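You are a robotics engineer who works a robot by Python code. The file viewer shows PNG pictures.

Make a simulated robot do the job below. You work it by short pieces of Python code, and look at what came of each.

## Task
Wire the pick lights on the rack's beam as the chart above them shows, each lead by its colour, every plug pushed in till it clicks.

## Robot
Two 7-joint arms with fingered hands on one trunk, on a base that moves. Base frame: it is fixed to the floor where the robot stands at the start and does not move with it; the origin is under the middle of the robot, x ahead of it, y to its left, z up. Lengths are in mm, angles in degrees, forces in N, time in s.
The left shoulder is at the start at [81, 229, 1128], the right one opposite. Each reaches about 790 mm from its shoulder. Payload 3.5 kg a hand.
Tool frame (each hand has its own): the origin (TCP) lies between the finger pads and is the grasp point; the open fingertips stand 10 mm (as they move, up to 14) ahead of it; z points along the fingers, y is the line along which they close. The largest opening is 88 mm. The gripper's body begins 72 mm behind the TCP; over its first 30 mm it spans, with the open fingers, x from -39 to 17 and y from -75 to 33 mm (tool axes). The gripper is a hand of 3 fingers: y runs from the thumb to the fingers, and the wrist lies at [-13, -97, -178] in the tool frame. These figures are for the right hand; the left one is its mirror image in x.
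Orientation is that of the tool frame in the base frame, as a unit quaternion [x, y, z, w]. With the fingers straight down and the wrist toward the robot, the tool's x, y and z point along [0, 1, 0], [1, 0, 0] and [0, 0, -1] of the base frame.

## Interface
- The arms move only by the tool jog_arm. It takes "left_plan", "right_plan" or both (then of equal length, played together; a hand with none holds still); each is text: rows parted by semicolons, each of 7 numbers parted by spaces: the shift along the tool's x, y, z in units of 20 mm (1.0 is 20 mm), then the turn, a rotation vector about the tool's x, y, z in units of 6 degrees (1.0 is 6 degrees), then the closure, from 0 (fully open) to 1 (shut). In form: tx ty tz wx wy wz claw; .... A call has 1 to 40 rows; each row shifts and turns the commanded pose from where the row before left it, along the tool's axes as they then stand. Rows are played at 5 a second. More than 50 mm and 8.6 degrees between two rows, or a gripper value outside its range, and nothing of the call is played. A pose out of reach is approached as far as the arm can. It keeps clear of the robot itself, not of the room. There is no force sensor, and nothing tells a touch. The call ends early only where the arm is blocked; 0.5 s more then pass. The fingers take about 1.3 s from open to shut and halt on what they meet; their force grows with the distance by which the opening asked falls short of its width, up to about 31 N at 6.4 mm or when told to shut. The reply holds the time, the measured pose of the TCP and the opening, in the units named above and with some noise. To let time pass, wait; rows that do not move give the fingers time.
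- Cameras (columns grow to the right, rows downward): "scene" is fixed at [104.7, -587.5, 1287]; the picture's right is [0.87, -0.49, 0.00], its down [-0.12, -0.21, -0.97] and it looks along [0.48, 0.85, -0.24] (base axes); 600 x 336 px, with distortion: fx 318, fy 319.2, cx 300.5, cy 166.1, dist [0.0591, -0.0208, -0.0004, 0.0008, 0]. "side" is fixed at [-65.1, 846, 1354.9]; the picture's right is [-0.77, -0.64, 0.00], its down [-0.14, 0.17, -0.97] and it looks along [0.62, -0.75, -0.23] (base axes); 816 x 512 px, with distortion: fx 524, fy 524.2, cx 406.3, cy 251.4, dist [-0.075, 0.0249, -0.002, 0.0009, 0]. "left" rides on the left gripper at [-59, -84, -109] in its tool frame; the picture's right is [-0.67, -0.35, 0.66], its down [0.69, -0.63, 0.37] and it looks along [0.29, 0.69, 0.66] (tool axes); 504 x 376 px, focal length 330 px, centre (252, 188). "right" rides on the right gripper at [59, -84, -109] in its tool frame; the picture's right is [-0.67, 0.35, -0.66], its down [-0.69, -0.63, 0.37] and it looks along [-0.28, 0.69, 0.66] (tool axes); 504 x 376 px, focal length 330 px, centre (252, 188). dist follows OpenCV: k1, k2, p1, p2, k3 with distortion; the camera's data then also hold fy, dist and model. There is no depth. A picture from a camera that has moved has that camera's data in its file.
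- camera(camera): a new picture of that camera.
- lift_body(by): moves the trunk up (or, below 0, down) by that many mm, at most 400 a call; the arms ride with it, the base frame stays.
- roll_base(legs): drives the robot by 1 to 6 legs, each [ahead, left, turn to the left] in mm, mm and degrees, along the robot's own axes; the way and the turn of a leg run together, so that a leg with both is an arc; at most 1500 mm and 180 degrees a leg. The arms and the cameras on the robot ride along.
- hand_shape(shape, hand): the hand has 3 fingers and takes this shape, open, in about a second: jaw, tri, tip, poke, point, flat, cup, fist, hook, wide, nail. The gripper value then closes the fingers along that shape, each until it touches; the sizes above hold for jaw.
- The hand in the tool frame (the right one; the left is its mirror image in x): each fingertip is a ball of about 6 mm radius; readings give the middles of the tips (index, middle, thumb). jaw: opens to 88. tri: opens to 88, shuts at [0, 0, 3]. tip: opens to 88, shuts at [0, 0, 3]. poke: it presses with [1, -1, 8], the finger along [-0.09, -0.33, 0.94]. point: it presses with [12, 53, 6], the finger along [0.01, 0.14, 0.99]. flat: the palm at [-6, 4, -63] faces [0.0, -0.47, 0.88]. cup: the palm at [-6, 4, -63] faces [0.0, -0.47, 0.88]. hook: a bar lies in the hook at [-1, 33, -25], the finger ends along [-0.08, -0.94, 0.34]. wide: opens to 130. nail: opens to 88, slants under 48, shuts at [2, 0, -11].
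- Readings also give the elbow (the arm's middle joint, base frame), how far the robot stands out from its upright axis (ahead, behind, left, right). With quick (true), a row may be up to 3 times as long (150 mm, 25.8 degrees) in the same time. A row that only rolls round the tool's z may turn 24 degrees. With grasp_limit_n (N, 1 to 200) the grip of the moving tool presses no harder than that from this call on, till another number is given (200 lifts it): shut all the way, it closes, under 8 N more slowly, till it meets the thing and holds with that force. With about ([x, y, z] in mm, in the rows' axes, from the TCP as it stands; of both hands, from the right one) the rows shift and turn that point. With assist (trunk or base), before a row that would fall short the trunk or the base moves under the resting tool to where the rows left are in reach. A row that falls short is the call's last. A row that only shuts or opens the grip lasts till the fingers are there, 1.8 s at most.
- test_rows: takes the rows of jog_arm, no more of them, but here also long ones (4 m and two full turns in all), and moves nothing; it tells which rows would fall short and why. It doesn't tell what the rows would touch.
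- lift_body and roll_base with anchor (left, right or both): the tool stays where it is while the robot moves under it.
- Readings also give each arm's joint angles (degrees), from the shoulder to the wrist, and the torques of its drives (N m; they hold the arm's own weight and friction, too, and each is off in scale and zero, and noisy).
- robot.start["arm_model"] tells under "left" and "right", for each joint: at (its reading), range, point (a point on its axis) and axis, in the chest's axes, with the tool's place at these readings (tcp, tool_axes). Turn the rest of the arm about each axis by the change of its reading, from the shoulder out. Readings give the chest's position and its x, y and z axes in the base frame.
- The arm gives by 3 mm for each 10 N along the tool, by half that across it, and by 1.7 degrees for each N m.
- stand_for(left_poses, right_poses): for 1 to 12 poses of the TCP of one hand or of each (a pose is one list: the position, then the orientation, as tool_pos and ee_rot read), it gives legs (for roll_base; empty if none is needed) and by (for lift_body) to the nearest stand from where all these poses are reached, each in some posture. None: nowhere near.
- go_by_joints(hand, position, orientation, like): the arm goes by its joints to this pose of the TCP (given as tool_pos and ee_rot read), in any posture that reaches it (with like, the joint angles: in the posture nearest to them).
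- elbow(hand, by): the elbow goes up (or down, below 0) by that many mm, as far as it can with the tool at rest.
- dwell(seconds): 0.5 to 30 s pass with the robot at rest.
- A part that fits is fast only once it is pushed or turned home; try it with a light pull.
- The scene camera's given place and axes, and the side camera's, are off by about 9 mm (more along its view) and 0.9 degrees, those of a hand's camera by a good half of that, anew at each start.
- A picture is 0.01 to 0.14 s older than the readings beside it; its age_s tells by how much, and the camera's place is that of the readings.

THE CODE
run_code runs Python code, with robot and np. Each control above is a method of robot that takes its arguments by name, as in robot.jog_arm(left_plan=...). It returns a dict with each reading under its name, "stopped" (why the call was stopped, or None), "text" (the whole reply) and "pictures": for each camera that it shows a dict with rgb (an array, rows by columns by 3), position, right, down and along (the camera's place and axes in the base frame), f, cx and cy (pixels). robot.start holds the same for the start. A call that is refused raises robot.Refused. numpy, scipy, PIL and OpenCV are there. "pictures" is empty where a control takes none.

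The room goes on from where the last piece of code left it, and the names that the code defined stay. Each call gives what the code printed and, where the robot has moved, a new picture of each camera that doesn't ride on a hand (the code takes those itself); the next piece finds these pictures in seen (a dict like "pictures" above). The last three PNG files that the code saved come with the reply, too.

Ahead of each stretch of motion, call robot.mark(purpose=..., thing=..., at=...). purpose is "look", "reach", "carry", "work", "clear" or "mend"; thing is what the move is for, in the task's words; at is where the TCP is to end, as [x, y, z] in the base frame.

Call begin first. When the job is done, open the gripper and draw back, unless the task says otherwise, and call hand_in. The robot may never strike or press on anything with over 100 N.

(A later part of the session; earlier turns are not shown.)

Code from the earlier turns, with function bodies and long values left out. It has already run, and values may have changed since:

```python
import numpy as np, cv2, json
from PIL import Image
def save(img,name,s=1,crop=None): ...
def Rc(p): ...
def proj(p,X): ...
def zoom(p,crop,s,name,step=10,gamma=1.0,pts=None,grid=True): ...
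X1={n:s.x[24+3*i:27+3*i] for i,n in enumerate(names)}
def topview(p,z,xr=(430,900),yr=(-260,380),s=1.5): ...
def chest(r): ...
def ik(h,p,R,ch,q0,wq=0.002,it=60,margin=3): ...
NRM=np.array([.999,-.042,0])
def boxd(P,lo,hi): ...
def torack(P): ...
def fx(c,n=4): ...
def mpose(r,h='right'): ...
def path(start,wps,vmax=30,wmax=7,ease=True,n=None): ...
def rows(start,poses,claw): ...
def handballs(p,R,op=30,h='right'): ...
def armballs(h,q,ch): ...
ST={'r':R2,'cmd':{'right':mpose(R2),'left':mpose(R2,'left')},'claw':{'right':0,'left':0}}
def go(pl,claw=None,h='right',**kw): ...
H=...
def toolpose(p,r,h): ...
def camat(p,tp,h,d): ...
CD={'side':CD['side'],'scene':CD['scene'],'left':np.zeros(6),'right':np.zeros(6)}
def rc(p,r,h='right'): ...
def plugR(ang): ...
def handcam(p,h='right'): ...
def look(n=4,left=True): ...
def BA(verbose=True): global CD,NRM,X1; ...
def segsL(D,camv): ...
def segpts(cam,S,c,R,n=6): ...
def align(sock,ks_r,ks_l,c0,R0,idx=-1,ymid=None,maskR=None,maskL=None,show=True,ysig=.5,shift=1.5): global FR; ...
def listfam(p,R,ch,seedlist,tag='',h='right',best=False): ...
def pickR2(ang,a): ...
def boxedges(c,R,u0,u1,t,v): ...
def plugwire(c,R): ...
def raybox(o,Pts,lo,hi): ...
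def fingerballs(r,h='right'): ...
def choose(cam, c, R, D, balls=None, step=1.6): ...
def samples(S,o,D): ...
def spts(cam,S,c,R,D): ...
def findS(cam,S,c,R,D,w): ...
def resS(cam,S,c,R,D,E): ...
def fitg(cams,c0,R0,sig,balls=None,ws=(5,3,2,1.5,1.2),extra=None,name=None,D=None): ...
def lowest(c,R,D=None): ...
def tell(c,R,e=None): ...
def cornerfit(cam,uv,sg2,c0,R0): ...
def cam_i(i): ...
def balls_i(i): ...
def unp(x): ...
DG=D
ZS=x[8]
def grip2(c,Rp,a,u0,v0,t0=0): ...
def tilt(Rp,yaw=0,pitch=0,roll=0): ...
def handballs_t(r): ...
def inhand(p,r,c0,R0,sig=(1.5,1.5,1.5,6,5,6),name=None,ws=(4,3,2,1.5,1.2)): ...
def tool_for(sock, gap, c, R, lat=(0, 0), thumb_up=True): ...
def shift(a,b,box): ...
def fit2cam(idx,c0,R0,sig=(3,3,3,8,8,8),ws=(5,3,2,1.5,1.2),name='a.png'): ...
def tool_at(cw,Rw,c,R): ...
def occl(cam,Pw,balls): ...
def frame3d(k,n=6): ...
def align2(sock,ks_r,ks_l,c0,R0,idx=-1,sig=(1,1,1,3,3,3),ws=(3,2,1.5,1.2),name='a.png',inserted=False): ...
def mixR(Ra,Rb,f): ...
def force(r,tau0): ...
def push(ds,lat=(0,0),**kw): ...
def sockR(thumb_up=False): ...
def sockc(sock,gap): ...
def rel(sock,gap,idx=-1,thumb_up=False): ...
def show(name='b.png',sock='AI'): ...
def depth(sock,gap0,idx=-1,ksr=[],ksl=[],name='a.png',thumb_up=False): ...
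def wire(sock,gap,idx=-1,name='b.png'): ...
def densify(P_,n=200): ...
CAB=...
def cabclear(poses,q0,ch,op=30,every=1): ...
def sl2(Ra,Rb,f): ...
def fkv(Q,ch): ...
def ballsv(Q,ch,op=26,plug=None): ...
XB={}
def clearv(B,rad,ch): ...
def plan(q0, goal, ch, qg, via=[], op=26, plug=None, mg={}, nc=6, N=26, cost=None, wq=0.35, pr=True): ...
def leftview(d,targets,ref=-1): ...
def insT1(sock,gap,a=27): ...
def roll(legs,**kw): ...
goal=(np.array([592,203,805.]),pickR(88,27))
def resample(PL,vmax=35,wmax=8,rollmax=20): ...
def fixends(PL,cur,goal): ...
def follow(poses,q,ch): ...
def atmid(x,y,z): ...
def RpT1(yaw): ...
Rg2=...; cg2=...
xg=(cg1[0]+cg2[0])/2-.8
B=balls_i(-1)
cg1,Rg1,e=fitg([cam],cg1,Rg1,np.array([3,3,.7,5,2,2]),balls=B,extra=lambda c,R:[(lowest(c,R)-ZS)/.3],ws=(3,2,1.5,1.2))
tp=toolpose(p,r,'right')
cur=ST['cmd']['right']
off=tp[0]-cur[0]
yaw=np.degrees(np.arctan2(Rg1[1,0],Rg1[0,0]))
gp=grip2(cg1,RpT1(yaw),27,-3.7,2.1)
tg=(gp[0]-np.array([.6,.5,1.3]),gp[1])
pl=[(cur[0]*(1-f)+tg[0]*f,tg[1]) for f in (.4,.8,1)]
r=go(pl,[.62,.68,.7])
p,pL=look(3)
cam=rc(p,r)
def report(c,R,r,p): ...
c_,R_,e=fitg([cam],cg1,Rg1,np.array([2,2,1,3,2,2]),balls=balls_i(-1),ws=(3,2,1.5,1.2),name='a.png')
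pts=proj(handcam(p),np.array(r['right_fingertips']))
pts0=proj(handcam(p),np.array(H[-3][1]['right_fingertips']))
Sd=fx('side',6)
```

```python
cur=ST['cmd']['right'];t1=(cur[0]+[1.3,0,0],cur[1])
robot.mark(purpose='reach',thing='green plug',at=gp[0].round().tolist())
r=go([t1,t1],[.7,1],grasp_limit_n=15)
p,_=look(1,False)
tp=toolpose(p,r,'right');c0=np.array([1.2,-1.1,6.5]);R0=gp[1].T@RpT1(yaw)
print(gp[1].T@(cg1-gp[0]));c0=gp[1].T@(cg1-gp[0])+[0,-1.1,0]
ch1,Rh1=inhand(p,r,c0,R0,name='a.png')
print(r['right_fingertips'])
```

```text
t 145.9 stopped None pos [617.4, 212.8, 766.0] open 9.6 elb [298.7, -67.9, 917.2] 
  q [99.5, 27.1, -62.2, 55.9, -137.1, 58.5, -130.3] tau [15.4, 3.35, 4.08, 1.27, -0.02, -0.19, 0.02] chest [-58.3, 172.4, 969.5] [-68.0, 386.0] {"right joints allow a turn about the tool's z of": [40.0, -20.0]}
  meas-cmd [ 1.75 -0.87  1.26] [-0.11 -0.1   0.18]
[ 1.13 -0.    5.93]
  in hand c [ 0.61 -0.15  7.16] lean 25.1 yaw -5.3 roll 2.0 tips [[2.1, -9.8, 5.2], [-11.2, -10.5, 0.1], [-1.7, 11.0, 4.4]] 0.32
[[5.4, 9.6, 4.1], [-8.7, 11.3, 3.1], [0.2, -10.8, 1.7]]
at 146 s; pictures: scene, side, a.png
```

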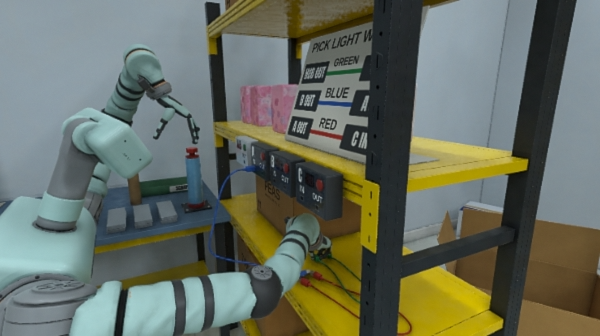

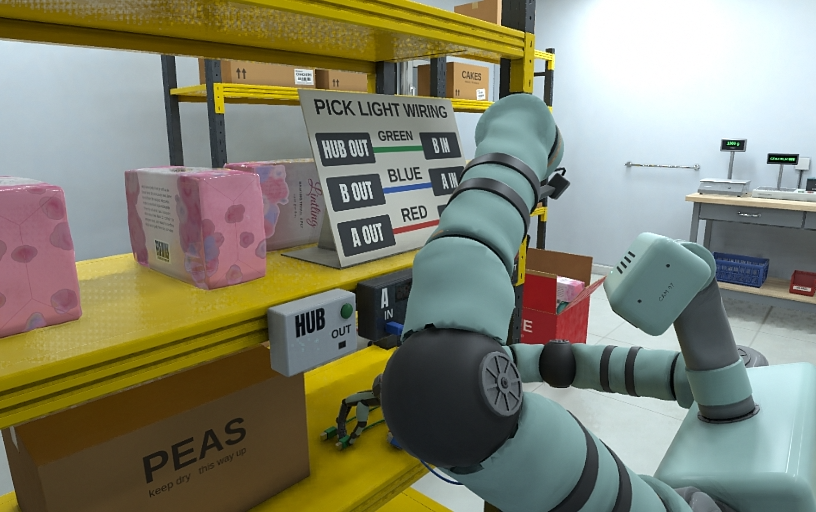

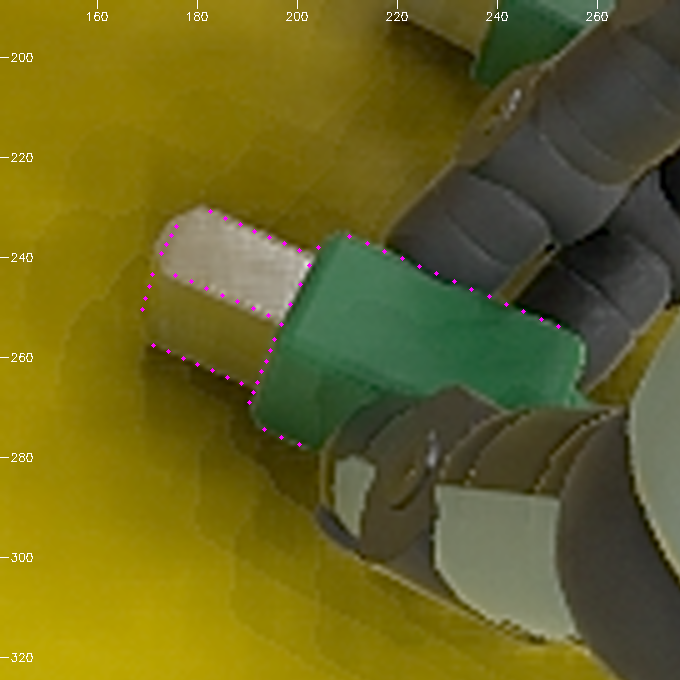

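```python
cur=ST['cmd']['right'];t1=(cur[0]+[-40,-12,40],cur[1])
robot.mark(purpose='carry',thing='green plug to HUB OUT',at=insT1('HO',20)[0].round().tolist())
r=go(path(cur,[(cur[0]+[-3,-2,14],cur[1]),t1],vmax=16),1)
p,_=look(1,False);ch2,Rh2=inhand(p,r,ch1,Rh1,name='a.png')
print(shift(H[-2][0],H[-1][0],(178,232,212,262)))
p,pL=look(1);ch2,Rh2=inhand(p,r,ch2,Rh2,name='b.png')
print(shift(H[-2][0],H[-1][0],(178,232,212,262)))
```

```text
t 147.5 stopped None pos [575.6, 200.7, 805.2] open 9.6 elb [295.5, -118.0, 941.9] 
  q [100.6, 36.8, -63.6, 75.0, -140.8, 66.7, -122.1] tau [15.84, 3.73, 5.94, 0.47, -0.1, -0.36, 0.0] chest [-58.2, 172.2, 969.5] [-68.0, 386.0] {"right joints allow a turn about the tool's z of": [70.0, -30.0]}
  meas-cmd [-0.05 -0.97  0.46] [-0.01  0.    0.12]
  in hand c [ 0.79 -0.15  6.83] lean 25.6 yaw -5.0 roll 2.8 tips [[2.1, -9.7, 4.9], [-11.1, -10.5, -0.2], [-1.8, 11.1, 3.8]] 0.3
[-0.98  2.71]
  in hand c [ 0.78 -0.15  6.82] lean 25.7 yaw -4.9 roll 2.8 tips [[2.1, -9.7, 4.9], [-11.1, -10.6, -0.2], [-1.8, 11.1, 3.8]] 0.3
[ 0.01 -0.02]
at 148 s; pictures: scene, side, a.png, b.png
```

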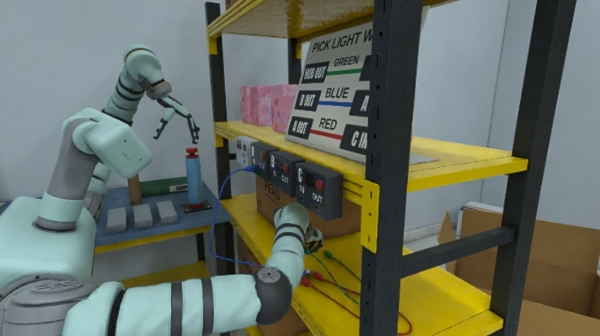

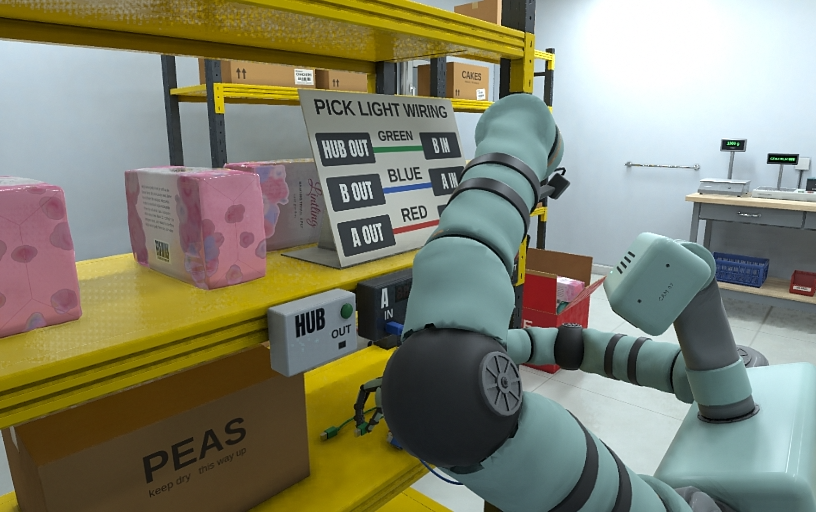

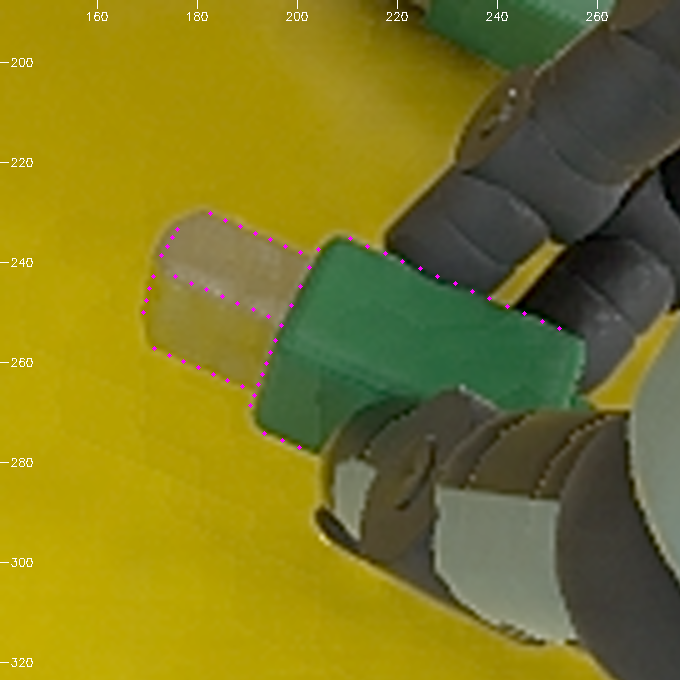

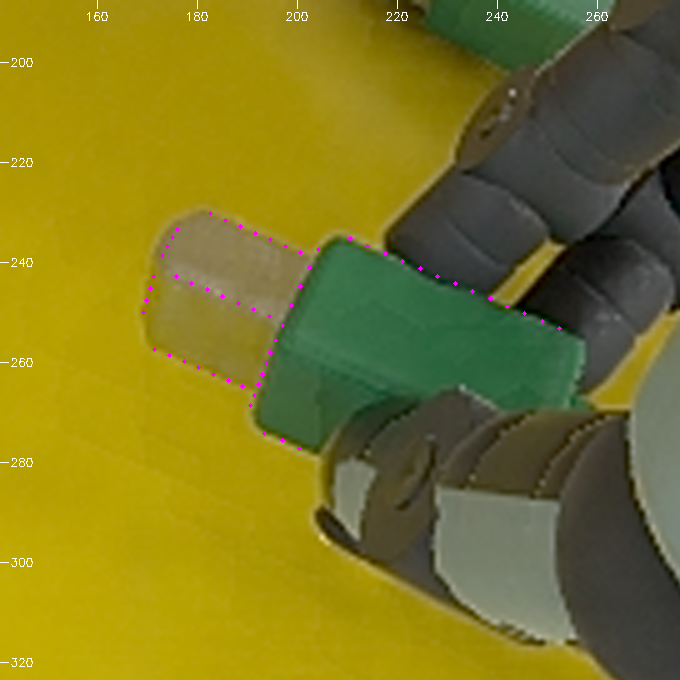

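```python
p,r,pL=H[-1];cur=ST['cmd']['right'];ch=chest(r);q0=r['right_joint angles']
def leftballs():
    p,r,pL=[h for h in H if h[2] is not None][-1];r=ST['r'];tp=mpose(r,'left');return np.vstack([handballs(tp[0],tp[1],88,'left'),armballs('left',r['left_joint angles'],chest(r))[5:10]])
XB['left']=leftballs()
def plugballs(c,R): return np.array([(*(c+R[:,0]*u),rr) for u,rr in [(-20,6),(-5,10),(6,10),(19,7)]])
PB=plugballs(ch2,Rh2)
CAB['blue']=densify([(440,279,1065),(420,279.5,1065),(402,280,1065),(393,279,1062),(365,276,1043),(341,273,1009),(321,267,946),(303,261,893),(289,256,855),(322,253,813),(362,242,799),(405,222,789),(453,188,774),(475,170,764),(515,125,758)],120)
def camclear(T):
    c=torack(T[0]+T[1]@np.array([59,-84,-109.]));return round(float(boxd(c[None],[428.4,-120,1047],[475,470,1136])[0]),1),(T[0]+T[1]@np.array([59,-84,-109.])).round()
for g in (22,0,-12.3):
    T=tool_for('HO',g,ch2,Rh2);print(g,T[0].round(1),T[1][:,2].round(2),T[1][:,1].round(2),camclear(T))
    q,e=ik('right',*T,ch,[130,33,-63,94,-119,70,20]);B=ballsv(q,ch,10,PB);d=clearv(B[2],B[3],ch);print(q.round(),{k:round(v[0]) for k,v in d.items() if v[0]<60})
goal=tool_for('HO',22,ch2,Rh2)
Q,PL=plan(q0,goal,ch,[125,33,-60,94,-119,70,20],via=[[100,50,-60,115,-150,75,-80],[110,50,-55,120,-140,90,-10]],op=10,plug=PB,mg={'units':40,'lower':35,'blue':25,'post':60},nc=7)
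```

```text
Traceback (most recent call last):
  File "code105", line 4, in <module>
    XB['left']=leftballs()
               ~~~~~~~~~^^
  File "code105", line 3, in leftballs
    p,r,pL=[h for h in H if h[2] is not None][-1];r=ST['r'];tp=mpose(r,'left');return np.vstack([handballs(tp[0],tp[1],88,'left'),armballs('left',r['left_joint angles'],chest(r))[5:10]])
                            ~^^^
IndexError: tuple index out of range
at 148 s; pictures: none, as the robot has not moved
```

```python
def leftballs():
    r=ST['r'];tp=mpose(r,'left');return np.vstack([handballs(tp[0],tp[1],88,'left'),armballs('left',r['left_joint angles'],chest(r))[5:10]])
XB['left']=leftballs()
def plugballs(c,R): return np.array([(*(c+R[:,0]*u),rr) for u,rr in [(-20,6),(-5,10),(6,10),(19,7)]])
PB=plugballs(ch2,Rh2)
CAB['blue']=densify([(440,279,1065),(420,279.5,1065),(402,280,1065),(393,279,1062),(365,276,1043),(341,273,1009),(321,267,946),(303,261,893),(289,256,855),(322,253,813),(362,242,799),(405,222,789),(453,188,774),(475,170,764),(515,125,758)],120)
def camclear(T):
    c=torack(T[0]+T[1]@np.array([59,-84,-109.]));return round(float(boxd(c[None],[428.4,-120,1047],[475,470,1136])[0]),1),(T[0]+T[1]@np.array([59,-84,-109.])).round()
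for g in (22,0,-12.3):
    T=tool_for('HO',g,ch2,Rh2);print(g,T[0].round(1),T[1][:,2].round(2),T[1][:,1].round(2),camclear(T))
    q,e=ik('right',*T,ch,[130,33,-63,94,-119,70,20]);B=ballsv(q,ch,10,PB);d=clearv(B[2],B[3],ch);print(q.round(),{k:round(v[0]) for k,v in d.items() if v[0]<60})
goal=tool_for('HO',22,ch2,Rh2)
Q,PL=plan(q0,goal,ch,[125,33,-60,94,-119,70,20],via=[[100,50,-60,115,-150,75,-80],[110,50,-55,120,-140,90,-10]],op=10,plug=PB,mg={'units':40,'lower':35,'blue':25,'post':60},nc=7)
```

```text
22 [ 393.4  371.  1065.9] [ 0.47  0.88 -0.08] [-0.09 -0.05 -1.  ] (42.0, array([ 402.,  251., 1155.]))
[ 131.   32.  -62.   88. -111.   73.   13.] {'units': 17, 'upper': 51, 'blue': 12, 'left': 35}
0 [ 415.4  370.1 1065.9] [ 0.47  0.88 -0.08] [-0.09 -0.05 -1.  ] (24.5, array([ 424.,  250., 1155.]))
[ 130.   31.  -63.   84. -110.   72.    8.] {'units': -2, 'upper': 30, 'chart': 52, 'blue': 0, 'left': 51}
-12.3 [ 427.7  369.6 1065.9] [ 0.47  0.88 -0.08] [-0.09 -0.05 -1.  ] (19.3, array([ 436.,  250., 1155.]))
[ 130.   31.  -63.   81. -109.   72.    5.] {'units': -7, 'upper': 18, 'chart': 40, 'blue': -5, 'left': 58}
0 [574. 200. 809.] z [ 0.02  0.45 -0.89] y [ 1.   -0.04  0.  ] [ 101.   37.  -64.   75. -141.   67. -122.] elb [ 299. -116.  940.] [('units', 39), ('lower', 39)]
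2 [542. 199. 817.] z [ 0.07  0.55 -0.83] y [ 0.99 -0.15 -0.02] [  99.   42.  -64.   88. -148.   69. -104.] elb [ 292. -144.  939.] [('units', 40), ('lower', 47)]
4 [513. 198. 829.] z [ 0.09  0.63 -0.77] y [ 0.97 -0.24 -0.08] [  98.   46.  -64.   98. -151.   73.  -91.] elb [ 287. -163.  941.] [('units', 41), ('lower', 59)]
6 [486. 198. 842.] z [ 0.11  0.7  -0.71] y [ 0.94 -0.31 -0.16] [  98.   48.  -63.  105. -152.   76.  -80.] elb [ 282. -176.  946.] [('units', 48), ('blue', 58)]
8 [462. 198. 856.] z [ 0.13  0.76 -0.64] y [ 0.89 -0.37 -0.26] [  98.   51.  -63.  111. -152.   79.  -70.] elb [ 279. -185.  954.] [('units', 43), ('blue', 63)]
10 [442. 198. 872.] z [ 0.16  0.81 -0.57] y [ 0.84 -0.41 -0.36] [  99.   52.  -62.  117. -152.   82.  -59.] elb [ 276. -192.  961.] [('units', 40), ('blue', 73)]
12 [425. 198. 889.] z [ 0.2   0.85 -0.49] y [ 0.77 -0.45 -0.46] [ 100.   54.  -61.  121. -151.   84.  -49.] elb [ 274. -196.  970.] [('units', 40), ('blue', 86)]
14 [413. 199. 907.] z [ 0.25  0.88 -0.41] y [ 0.67 -0.46 -0.58] [ 102.   54.  -60.  123. -148.   86.  -39.] elb [ 273. -197.  980.] [('units', 40), ('upper', 84)]
16 [404. 200. 927.] z [ 0.3   0.89 -0.33] y [ 0.56 -0.45 -0.69] [ 104.   55.  -58.  124. -145.   87.  -29.] elb [ 273. -197.  990.] [('units', 40), ('upper', 80)]
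18 [397. 202. 948.] z [ 0.36  0.9  -0.26] y [ 0.45 -0.41 -0.79] [ 106.   55.  -56.  124. -141.   88.  -19.] elb [ 273. -195. 1000.] [('units', 42), ('upper', 79)]
20 [391. 212. 970.] z [ 0.42  0.89 -0.19] y [ 0.34 -0.34 -0.88] [ 109.   54.  -55.  123. -138.   87.   -9.] elb [ 275. -188. 1011.] [('units', 42), ('blue', 67)]
22 [388. 241. 994.] z [ 0.44  0.89 -0.14] y [ 0.2  -0.25 -0.95] [ 113.   50.  -55.  118. -131.   85.   -0.] elb [ 283. -163. 1026.] [('units', 35), ('blue', 40)]
24 [ 392.  311. 1035.] z [ 0.45  0.89 -0.1 ] y [ 0.02 -0.12 -0.99] [ 121.   39.  -56.  102. -122.   81.    7.] elb [ 292. -100. 1054.] [('blue', 4), ('units', 19)]
cost 2092 len 448 turn 126 [ 128.   30.  -58.   88. -116.   77.   11.] {'units': 17, 'lower': 39, 'blue': 4, 'left': 36}
at 148 s; pictures: none, as the robot has not moved
```

```python
V=(np.array([385,215,1075.]),goal[1])
Q,PL=plan(q0,V,ch,[112,50,-50,120,-135,90,10],via=[[100,50,-60,115,-150,75,-80]],op=10,plug=PB,mg={'units':38,'lower':35,'blue':35,'post':60},nc=6,pr=False)
PL=fixends(PL,cur,V)
wps=[PL[i] for i in (3,6,9,12,15,18,21,23)]+[(np.array([384,228,1085.]),goal[1]),(np.array([384,275,1102.]),goal[1]),(np.array([387,325,1096.]),goal[1]),(np.array([391,360,1076.]),goal[1]),goal]
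pl=path(cur,wps,vmax=32,wmax=7);print(len(pl))
def check(pl,q0,ch,op=26,plug=None,every=1):
    Q=[];q=q0;E=[]
    for p_,R_ in pl: q,e=ik('right',p_,R_,ch,q,margin=0);Q.append(q);E.append(e)
    Q=np.array(Q);P_,R_,B,rad,pts=ballsv(Q,ch,op,plug);d=clearv(B,rad,ch)
    for i in list(range(0,len(pl)-1,every))+[len(pl)-1]:
        m=sorted(d,key=lambda k:d[k][i])[:3];print(i,P_[i].round(),Q[i].round(),'e%.0f'%E[i],'elb',pts[i,3].round(),[(k,round(d[k][i])) for k in m])
check(pl,q0,ch,10,PB)
print(robot.test_rows(right_plan=rows(cur,pl,1))['text'])
```

```text
cost 1020 len 371 turn 123 [ 104.   39.  -25.  109. -134.  112.   -9.] {'units': 23, 'lower': 39, 'blue': 43}
24
0 [563. 204. 807.] [  99.   38.  -63.   79. -143.   68. -116.] e0 elb [ 297. -122.  934.] [('lower', 38), ('units', 43), ('upper', 81)]
1 [539. 208. 814.] [  97.   40.  -61.   87. -148.   71. -106.] e0 elb [ 293. -137.  929.] [('units', 41), ('lower', 44), ('blue', 70)]
2 [516. 212. 824.] [  96.   42.  -60.   94. -151.   75.  -96.] e0 elb [ 290. -147.  925.] [('units', 40), ('lower', 53), ('blue', 63)]
3 [493. 215. 836.] [  95.   43.  -58.  101. -154.   79.  -88.] e0 elb [ 287. -155.  923.] [('units', 42), ('blue', 58), ('lower', 65)]
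4 [470. 217. 850.] [  94.   44.  -56.  106. -156.   84.  -80.] e0 elb [ 285. -160.  923.] [('units', 44), ('blue', 59), ('lower', 78)]
5 [448. 219. 867.] [  94.   44.  -54.  111. -157.   89.  -73.] e0 elb [ 285. -163.  925.] [('units', 39), ('blue', 67), ('upper', 91)]
6 [432. 220. 883.] [  94.   44.  -52.  115. -157.   94.  -67.] e0 elb [ 285. -163.  928.] [('units', 36), ('blue', 66), ('upper', 86)]
7 [419. 221. 900.] [  95.   44.  -49.  117. -156.   97.  -62.] e0 elb [ 286. -162.  930.] [('units', 36), ('blue', 69), ('upper', 83)]
8 [410. 222. 917.] [  95.   44.  -46.  118. -154.  101.  -57.] e0 elb [ 287. -159.  933.] [('units', 38), ('blue', 77), ('upper', 78)]
9 [402. 222. 934.] [  96.   43.  -43.  118. -153.  104.  -52.] e0 elb [ 288. -156.  935.] [('units', 38), ('blue', 71), ('upper', 75)]
10 [394. 222. 952.] [  96.   42.  -40.  119. -151.  107.  -48.] e0 elb [ 290. -152.  938.] [('units', 38), ('blue', 66), ('upper', 74)]
11 [387. 222. 970.] [  97.   41.  -37.  119. -150.  110.  -43.] e0 elb [ 292. -147.  942.] [('units', 39), ('blue', 59), ('upper', 75)]
12 [381. 221. 988.] [  98.   40.  -34.  118. -148.  113.  -38.] e0 elb [ 294. -141.  945.] [('units', 39), ('blue', 53), ('upper', 75)]
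13 [ 376.  220. 1006.] [  99.   39.  -31.  118. -147.  116.  -33.] e0 elb [ 296. -135.  949.] [('units', 40), ('blue', 47), ('upper', 76)]
14 [ 373.  219. 1024.] [ 100.   38.  -28.  117. -147.  118.  -28.] e0 elb [ 297. -129.  952.] [('units', 38), ('blue', 44), ('upper', 74)]
15 [ 374.  218. 1040.] [ 100.   36.  -25.  115. -146.  119.  -24.] e0 elb [ 299. -122.  954.] [('units', 35), ('blue', 44), ('upper', 71)]
16 [ 377.  218. 1059.] [ 102.   35.  -22.  112. -146.  121.  -20.] e0 elb [ 301. -113.  959.] [('units', 31), ('blue', 44), ('upper', 66)]
17 [ 384.  226. 1082.] [ 104.   32.  -20.  107. -145.  122.  -16.] e0 elb [303. -97. 968.] [('units', 25), ('blue', 41), ('upper', 61)]
18 [ 384.  251. 1097.] [ 108.   29.  -22.  102. -146.  121.  -15.] e0 elb [305. -74. 984.] [('units', 26), ('blue', 30), ('upper', 62)]
19 [ 384.  282. 1102.] [ 111.   25.  -24.   98. -148.  119.  -13.] e0 elb [305. -48. 993.] [('blue', 21), ('units', 27), ('upper', 63)]
20 [ 386.  313. 1098.] [ 113.   20.  -26.   94. -150.  117.  -12.] e0 elb [303. -23. 995.] [('blue', 13), ('units', 26), ('upper', 62)]
21 [ 389.  343. 1088.] [ 113.   16.  -27.   90. -152.  114.  -11.] e0 elb [299.  -1. 992.] [('blue', 13), ('units', 25), ('left', 50)]
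22 [ 392.  363. 1073.] [ 113.   13.  -29.   88. -154.  111.  -11.] e0 elb [296.  13. 983.] [('blue', 14), ('units', 22), ('left', 38)]
23 [ 393.  371. 1066.] [ 112.   12.  -29.   87. -154.  110.  -11.] e0 elb [295.  18. 979.] [('blue', 12), ('units', 17), ('left', 35)]
every row is in reach
right fingertips at the last pose, as now bent (base frame): [[398.0, 371.0, 1056.0], [385.0, 376.0, 1056.0], [395.0, 372.0, 1077.0]]
at 148 s; pictures: scene, side
```

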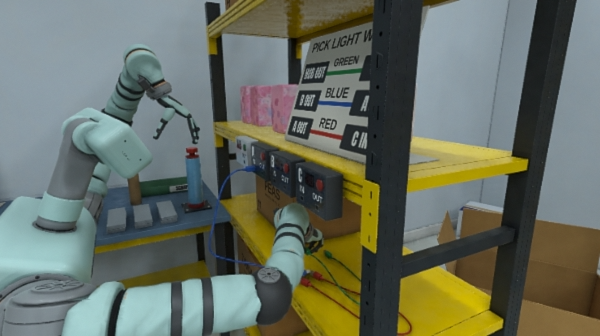

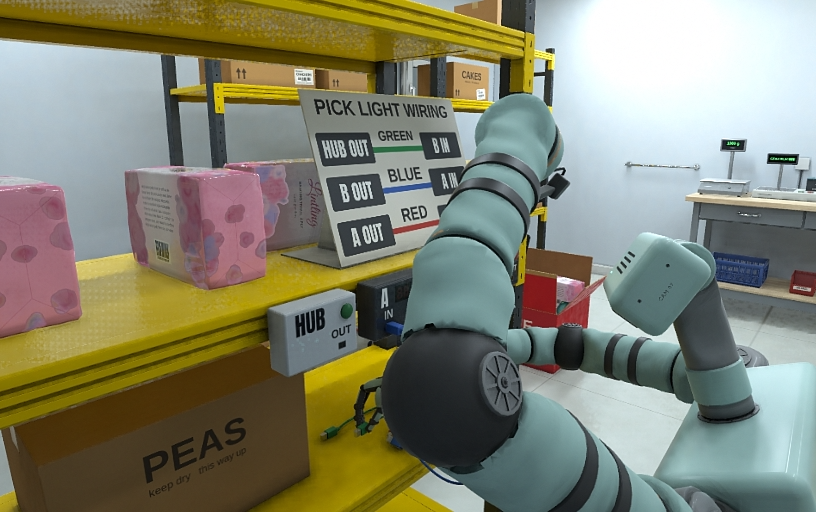

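```python
r=go(pl[:15],1)
p,pL=look(1);ch3,Rh3=inhand(p,r,ch2,Rh2,name='b.png')
S=fx('scene',2);save(S['rgb'],'a.png',4,(170,110,440,336))
```

```text
t 151.0 stopped None pos [373.5, 218.8, 1024.2] open 10.3 elb [291.3, -145.8, 973.5] 
  q [102.4, 42.4, -32.3, 117.2, -139.1, 110.2, -22.3] tau [12.25, 2.94, 4.97, -0.58, -0.22, -0.39, -0.03] chest [-58.2, 173.7, 969.9] [-68.0, 386.0] {"right joints allow a turn about the tool's z of": [160.0, -50.0]}
  meas-cmd [ 0.3  -0.44  0.48] [0.19 0.31 0.26]
  in hand c [0.31 0.08 7.21] lean 28.4 yaw -3.9 roll 4.0 tips [[1.0, -9.5, 6.6], [-11.5, -11.5, -0.2], [-2.9, 11.5, 3.5]] 0.29
at 152 s; pictures: scene, side, b.png, a.png
```

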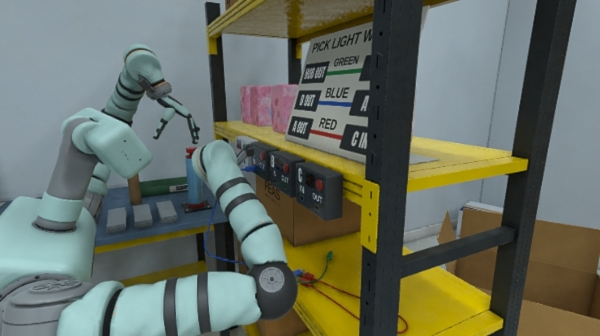

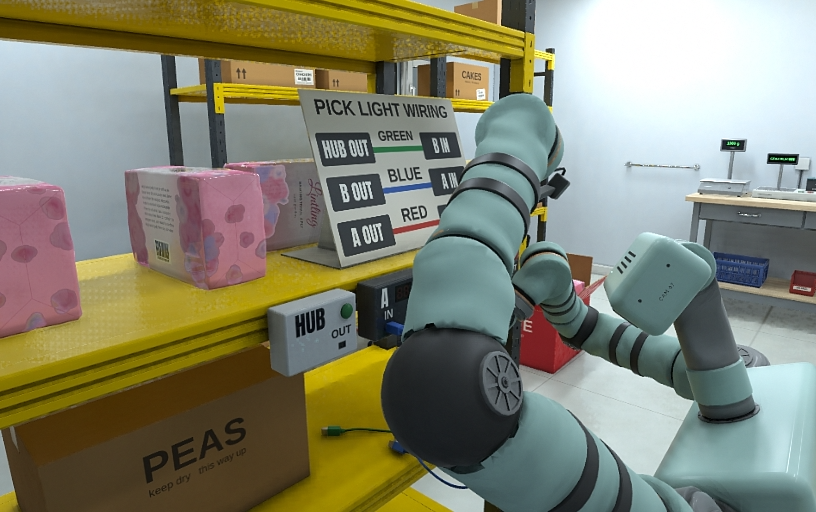

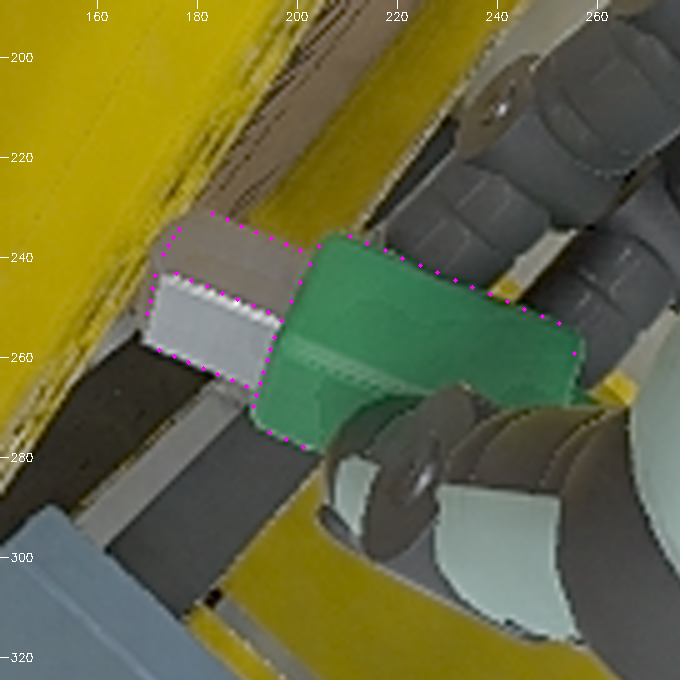

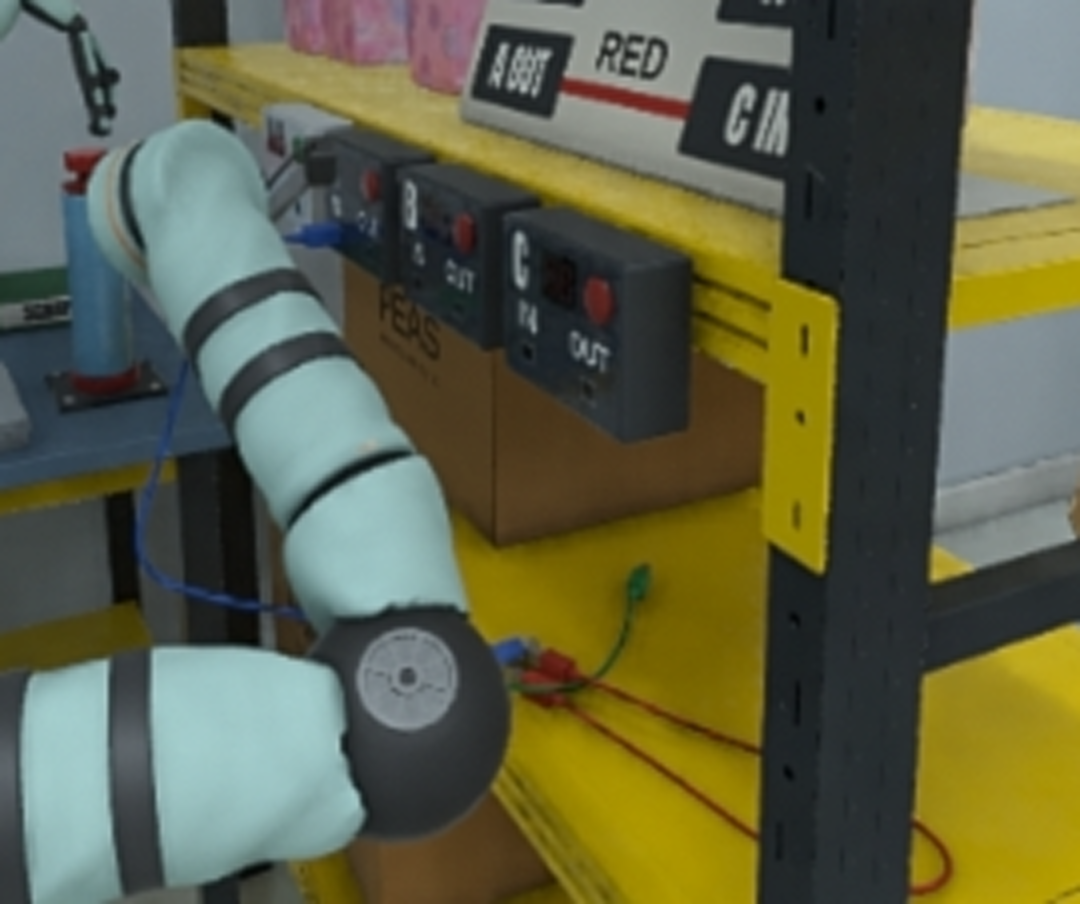

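```python
cur=ST['cmd']['right']
pl=path(cur,[(np.array([378,219,1062.]),sl2(cur[1],goal[1],.6))]+wps[-5:],vmax=30,wmax=6);print(len(pl))
r=go(pl,1)
p,pL=look(2)
t,ch3,Rh3=align2('HO',['HO'],['HO'],ch2,Rh2,sig=(1,1,1,3,3,3),ws=(4,3,2,1.5,1.2))
S=fx('scene',2);save(S['rgb'],'b.png',4,(170,110,440,336))
save(p['rgb'],'c.png',2)
```

```text
11
t 154.4 stopped None pos [392.2, 371.4, 1066.5] open 10.8 elb [298.1, -4.2, 1007.1] 
  q [115.8, 17.9, -36.1, 88.2, -143.5, 101.9, -3.0] tau [13.37, 3.58, 4.99, 0.42, -0.17, -0.38, -0.04] chest [-57.8, 173.3, 968.4] [-68.0, 386.0] {"right joints allow a turn about the tool's z of": [110.0, -90.0]}
  meas-cmd [-1.25  0.4   0.61] [ 0.08 -0.21  0.19]
  in hand c [ 1.29 -0.68  5.96] lean 26.5 yaw -3.0 roll 4.9
  tip to socket: gap 24.10 left -0.06 up -0.06 | nose left 0.85 up -1.67 deg, roll -2.26 dx [-1.1   0.2  -0.09] [ 0.33 -1.3  -0.03] rms 0.44
at 160 s; pictures: scene, side, a.png, b.png, c.png
```

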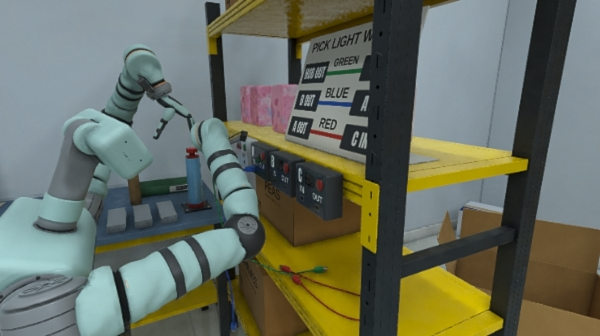

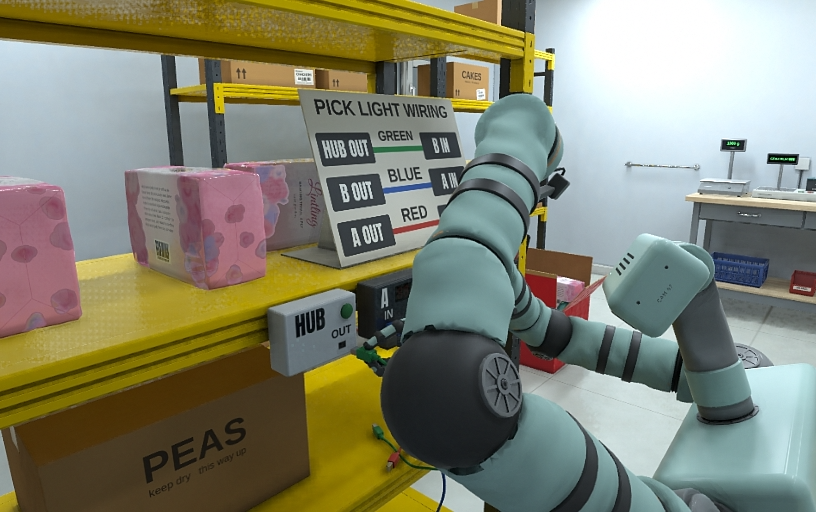

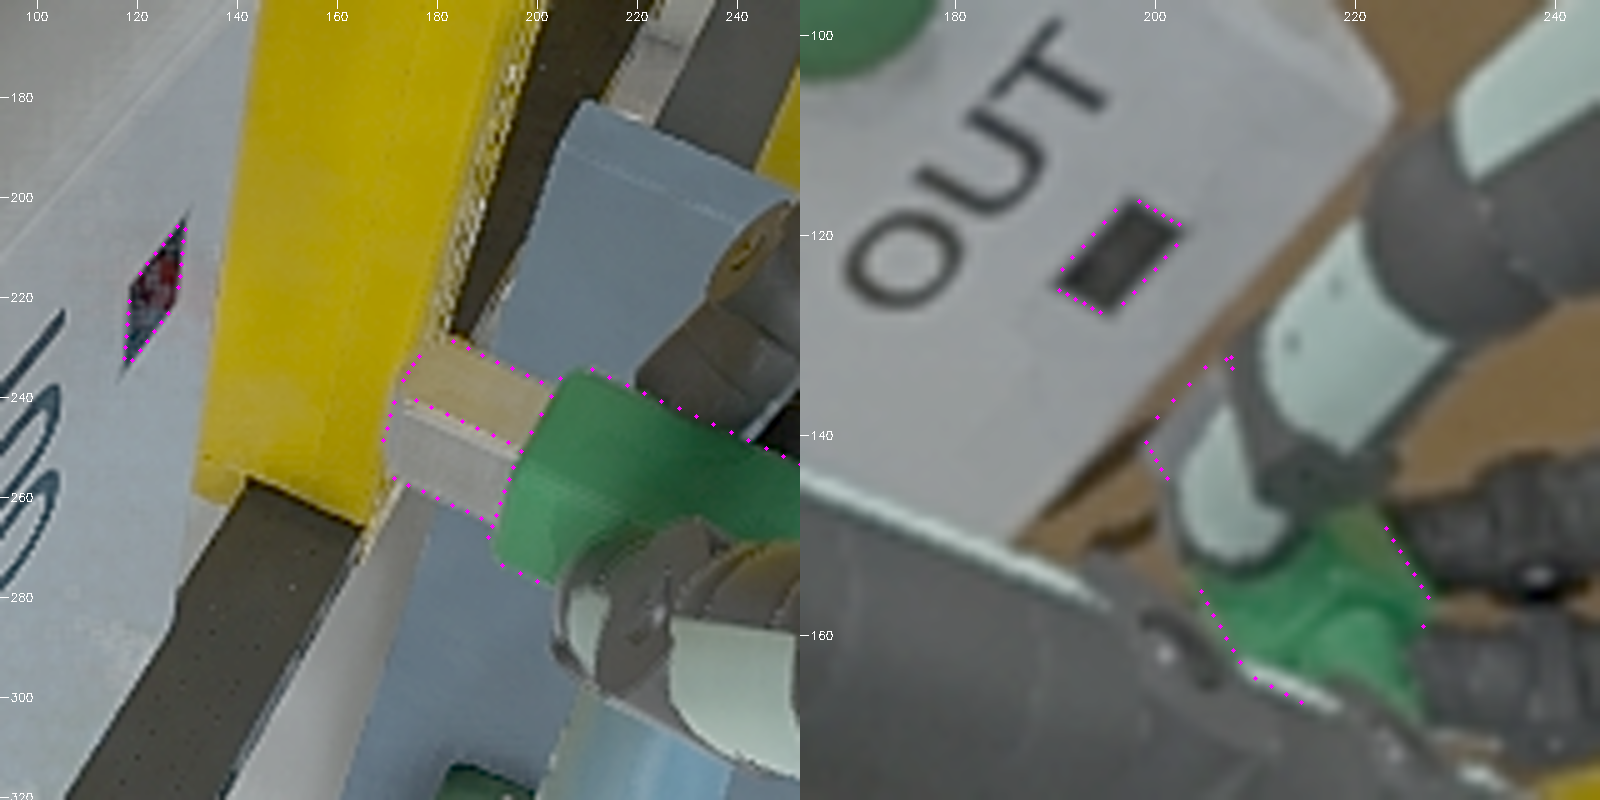

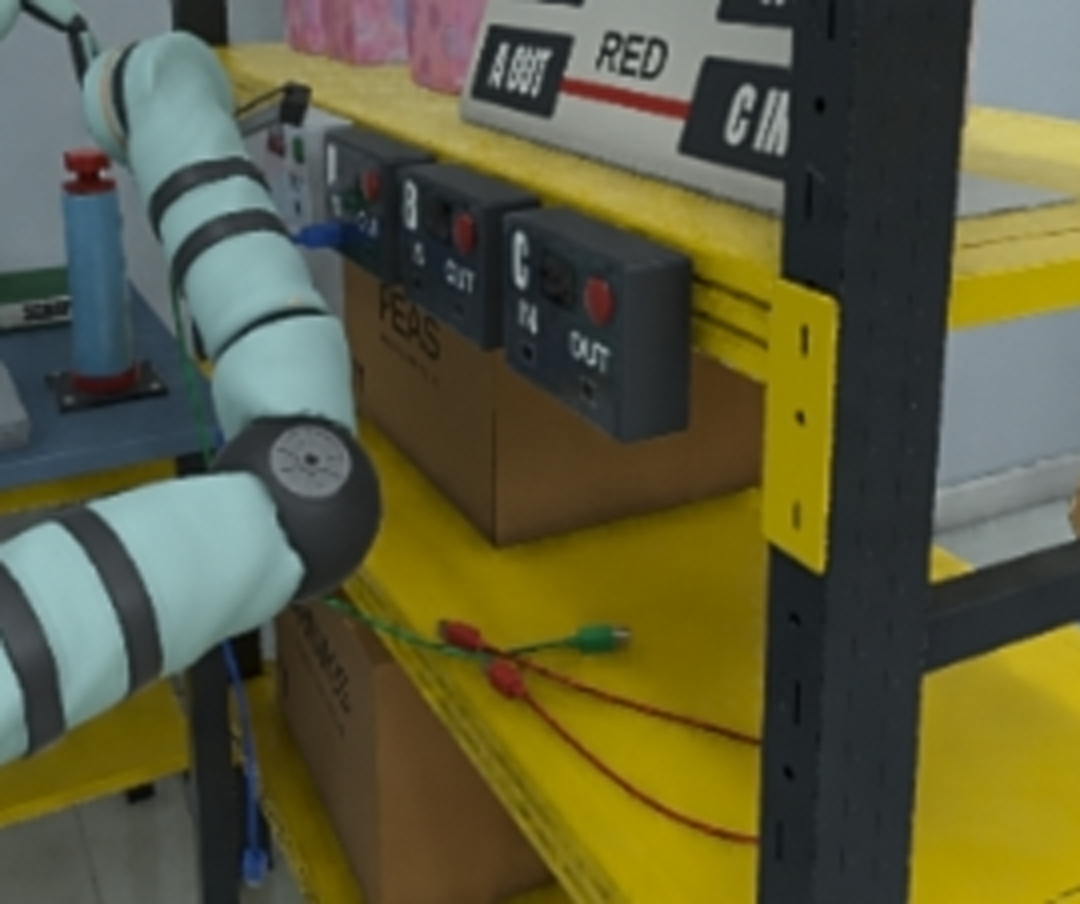

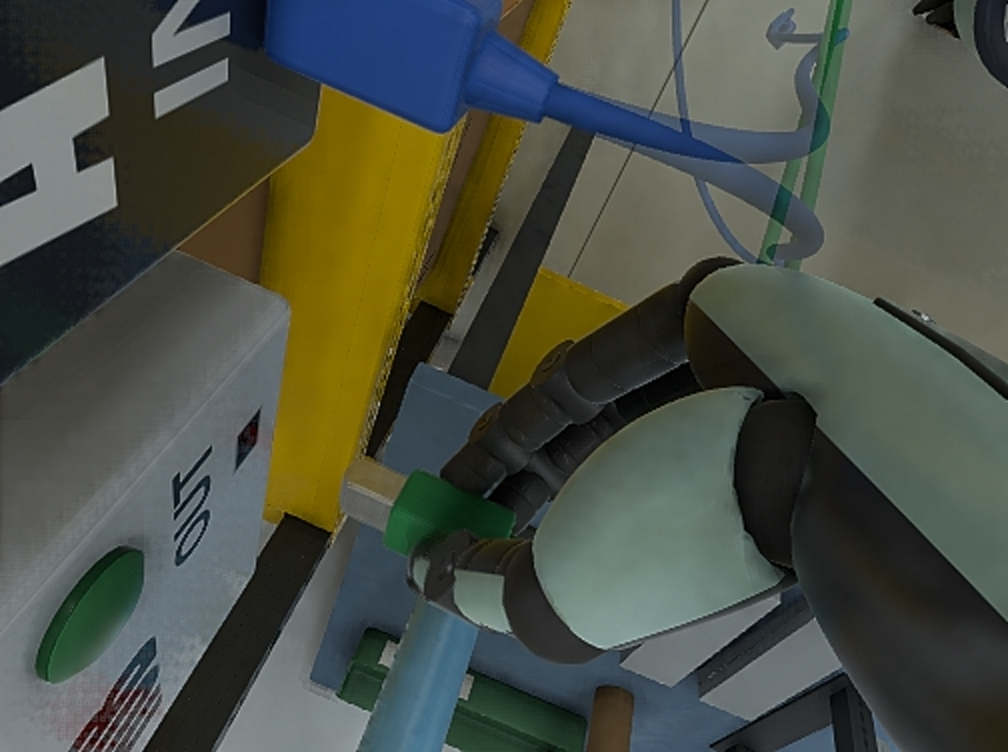

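```python
ST['cmd']['right']=t
Rm=mixR(Rh3,Rh2,.25)
T=tool_for('HO',3.5,ch3,Rm)
robot.mark(purpose='work',thing='green plug into HUB OUT',at=tool_for('HO',-12.3,ch3,Rm)[0].round().tolist())
r=go(path(t,[T],n=3),1)
p,pL=look(1)
t,ch4,Rh4=align2('HO',['HO'],['HO'],ch3,Rm,sig=(1,1,1,3,3,3),ws=(3,2,1.5,1.2))
tau0=np.array(r['right_joint torques']);print(camclear(tool_for('HO',-12.3,ch4,Rh4)))
Sd=fx('side',1);zoom(Sd,(320,320,400,390),10,'b.png',gamma=.8)
```

```text
t 160.8 stopped None pos [413.7, 370.4, 1066.7] open 10.8 elb [295.2, -0.3, 1013.4] 
  q [117.4, 18.1, -37.4, 83.3, -142.6, 101.1, -6.4] tau [14.19, 3.44, 4.82, 0.72, -0.24, -0.39, 0.0] chest [-57.7, 173.4, 968.4] [-68.0, 386.0] {"right joints allow a turn about the tool's z of": [110.0, -90.0]}
  meas-cmd [ 1.9  -0.84  1.34] [-0.1   0.26 -0.23]
  in hand c [ 1.08 -0.91  5.4 ] lean 26.6 yaw -5.1 roll 2.8
  tip to socket: gap 3.93 left -0.90 up 1.91 | nose left 0.22 up 1.35 deg, roll 1.61 dx [-0.72 -0.21  0.28] [-0.15 -1.5  -0.65] rms 0.44
(19.0, array([ 434.,  251., 1154.]))
at 161 s; pictures: scene, side, a.png, b.png
```

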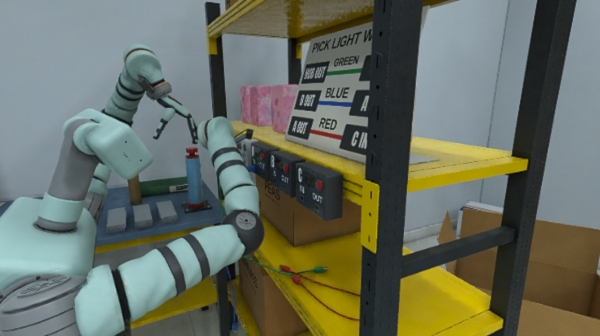

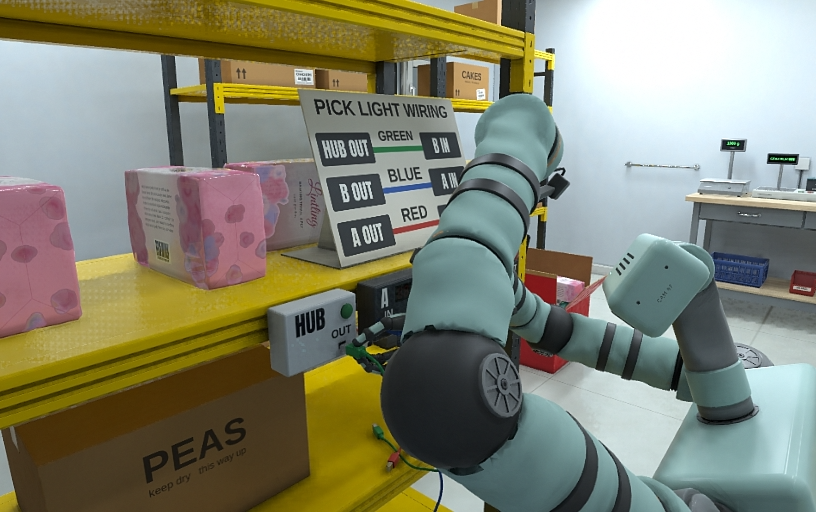

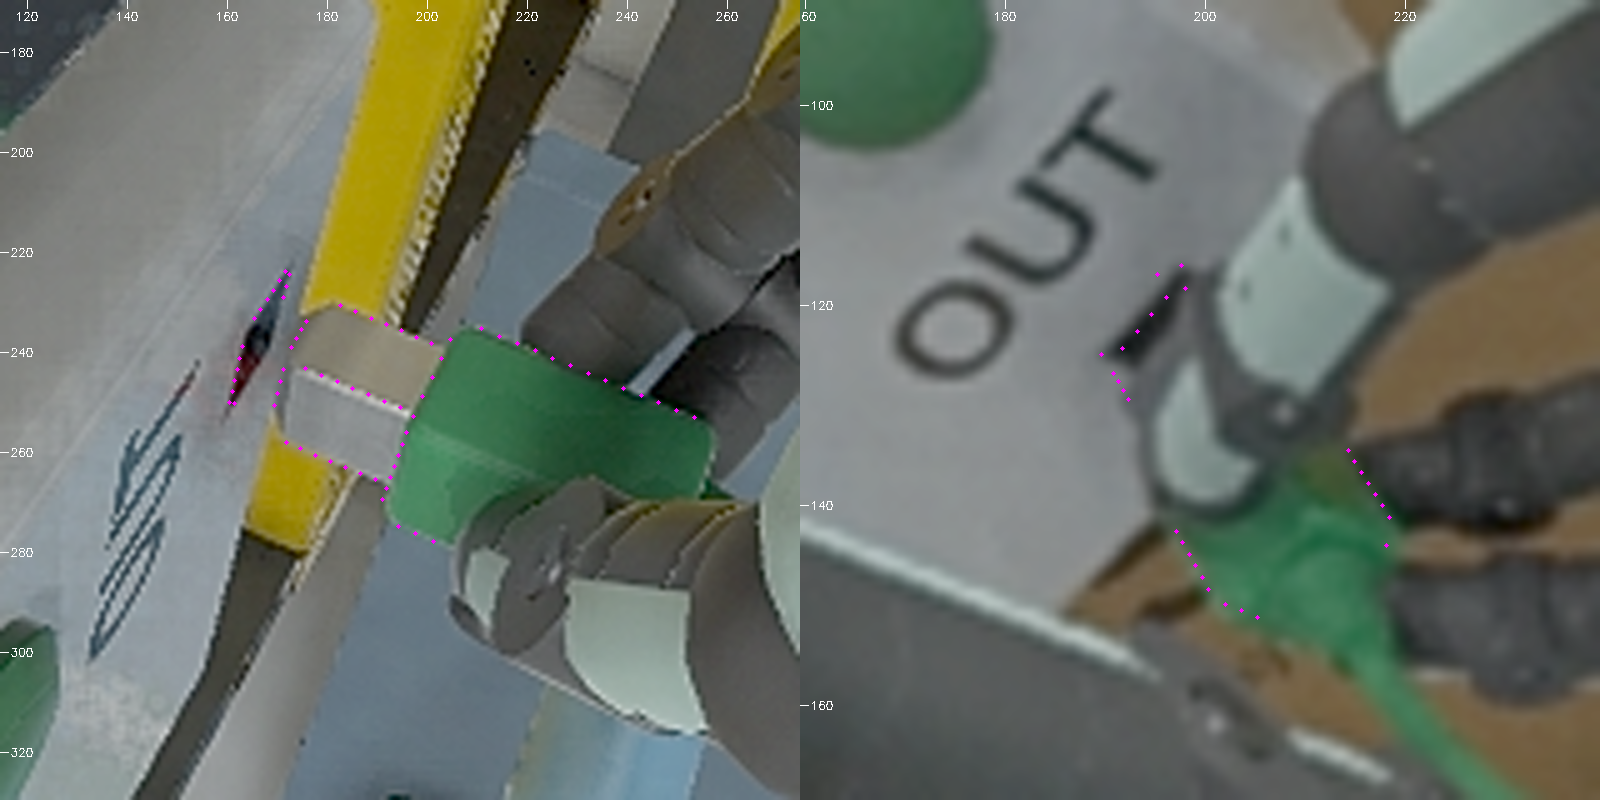

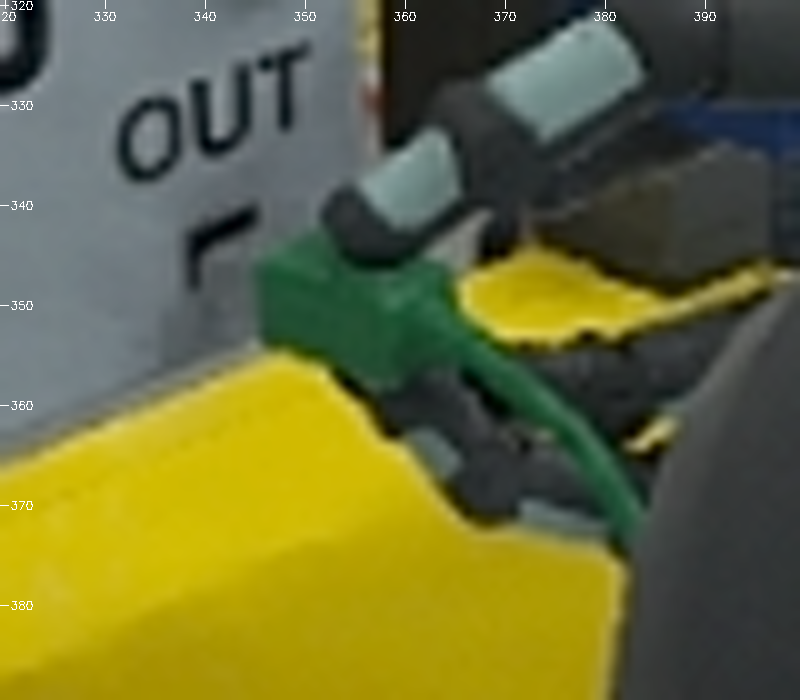

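```python
p,pL=look(3);r=ST['r']
for k in range(2):
    t,ch4,Rh4=align2('HO',['HO'],['HO'] if k==0 else [],ch4,Rh4,sig=(1,1,1,3,3,3),ws=(2,1.5,1.2),name='a.png' if k==0 else None)
    if k==0: tA,cA,RA=t,ch4,Rh4
t,ch4,Rh4=tA,cA,RA
Sd=fx('side',5);cw,Rw=t[0]+t[1]@ch4,t[1]@Rh4
Wp=np.vstack([spts(Sd,choose(Sd,cw,Rw,DG),cw,Rw,DG)[:,0],proj(Sd,frame3d('HO').reshape(-1,3))])
zoom(Sd,(328,330,372,366),20,'b.png',gamma=.8,pts=Wp)
cam=camat(p,t,'right',CD['right']);print(proj(cam,[X1['HO'],cw+Rw[:,0]*24.8,cw+Rw[:,0]*24.8+NRM*4]))
```

```text
in hand c [ 1.2  -1.06  5.21] lean 25.8 yaw -5.5 roll 2.6
  tip to socket: gap 3.91 left -1.46 up 2.34 | nose left -0.52 up 1.82 deg, roll 1.88 dx [-0.73 -0.24  0.34] [-0.19 -1.44 -0.56] rms 0.43
  in hand c [ 0.95 -0.9   5.32] lean 28.4 yaw -4.0 roll 2.7
  tip to socket: gap 4.00 left 0.05 up 0.94 | nose left 1.92 up 0.11 deg, roll 1.62 dx [-0.62  0.01 -0.16] [0. 0. 0.] rms 0.36
[[166.43 237.16]
 [172.52 242.46]
 [164.32 238.83]]
at 161 s; pictures: a.png, b.png
```

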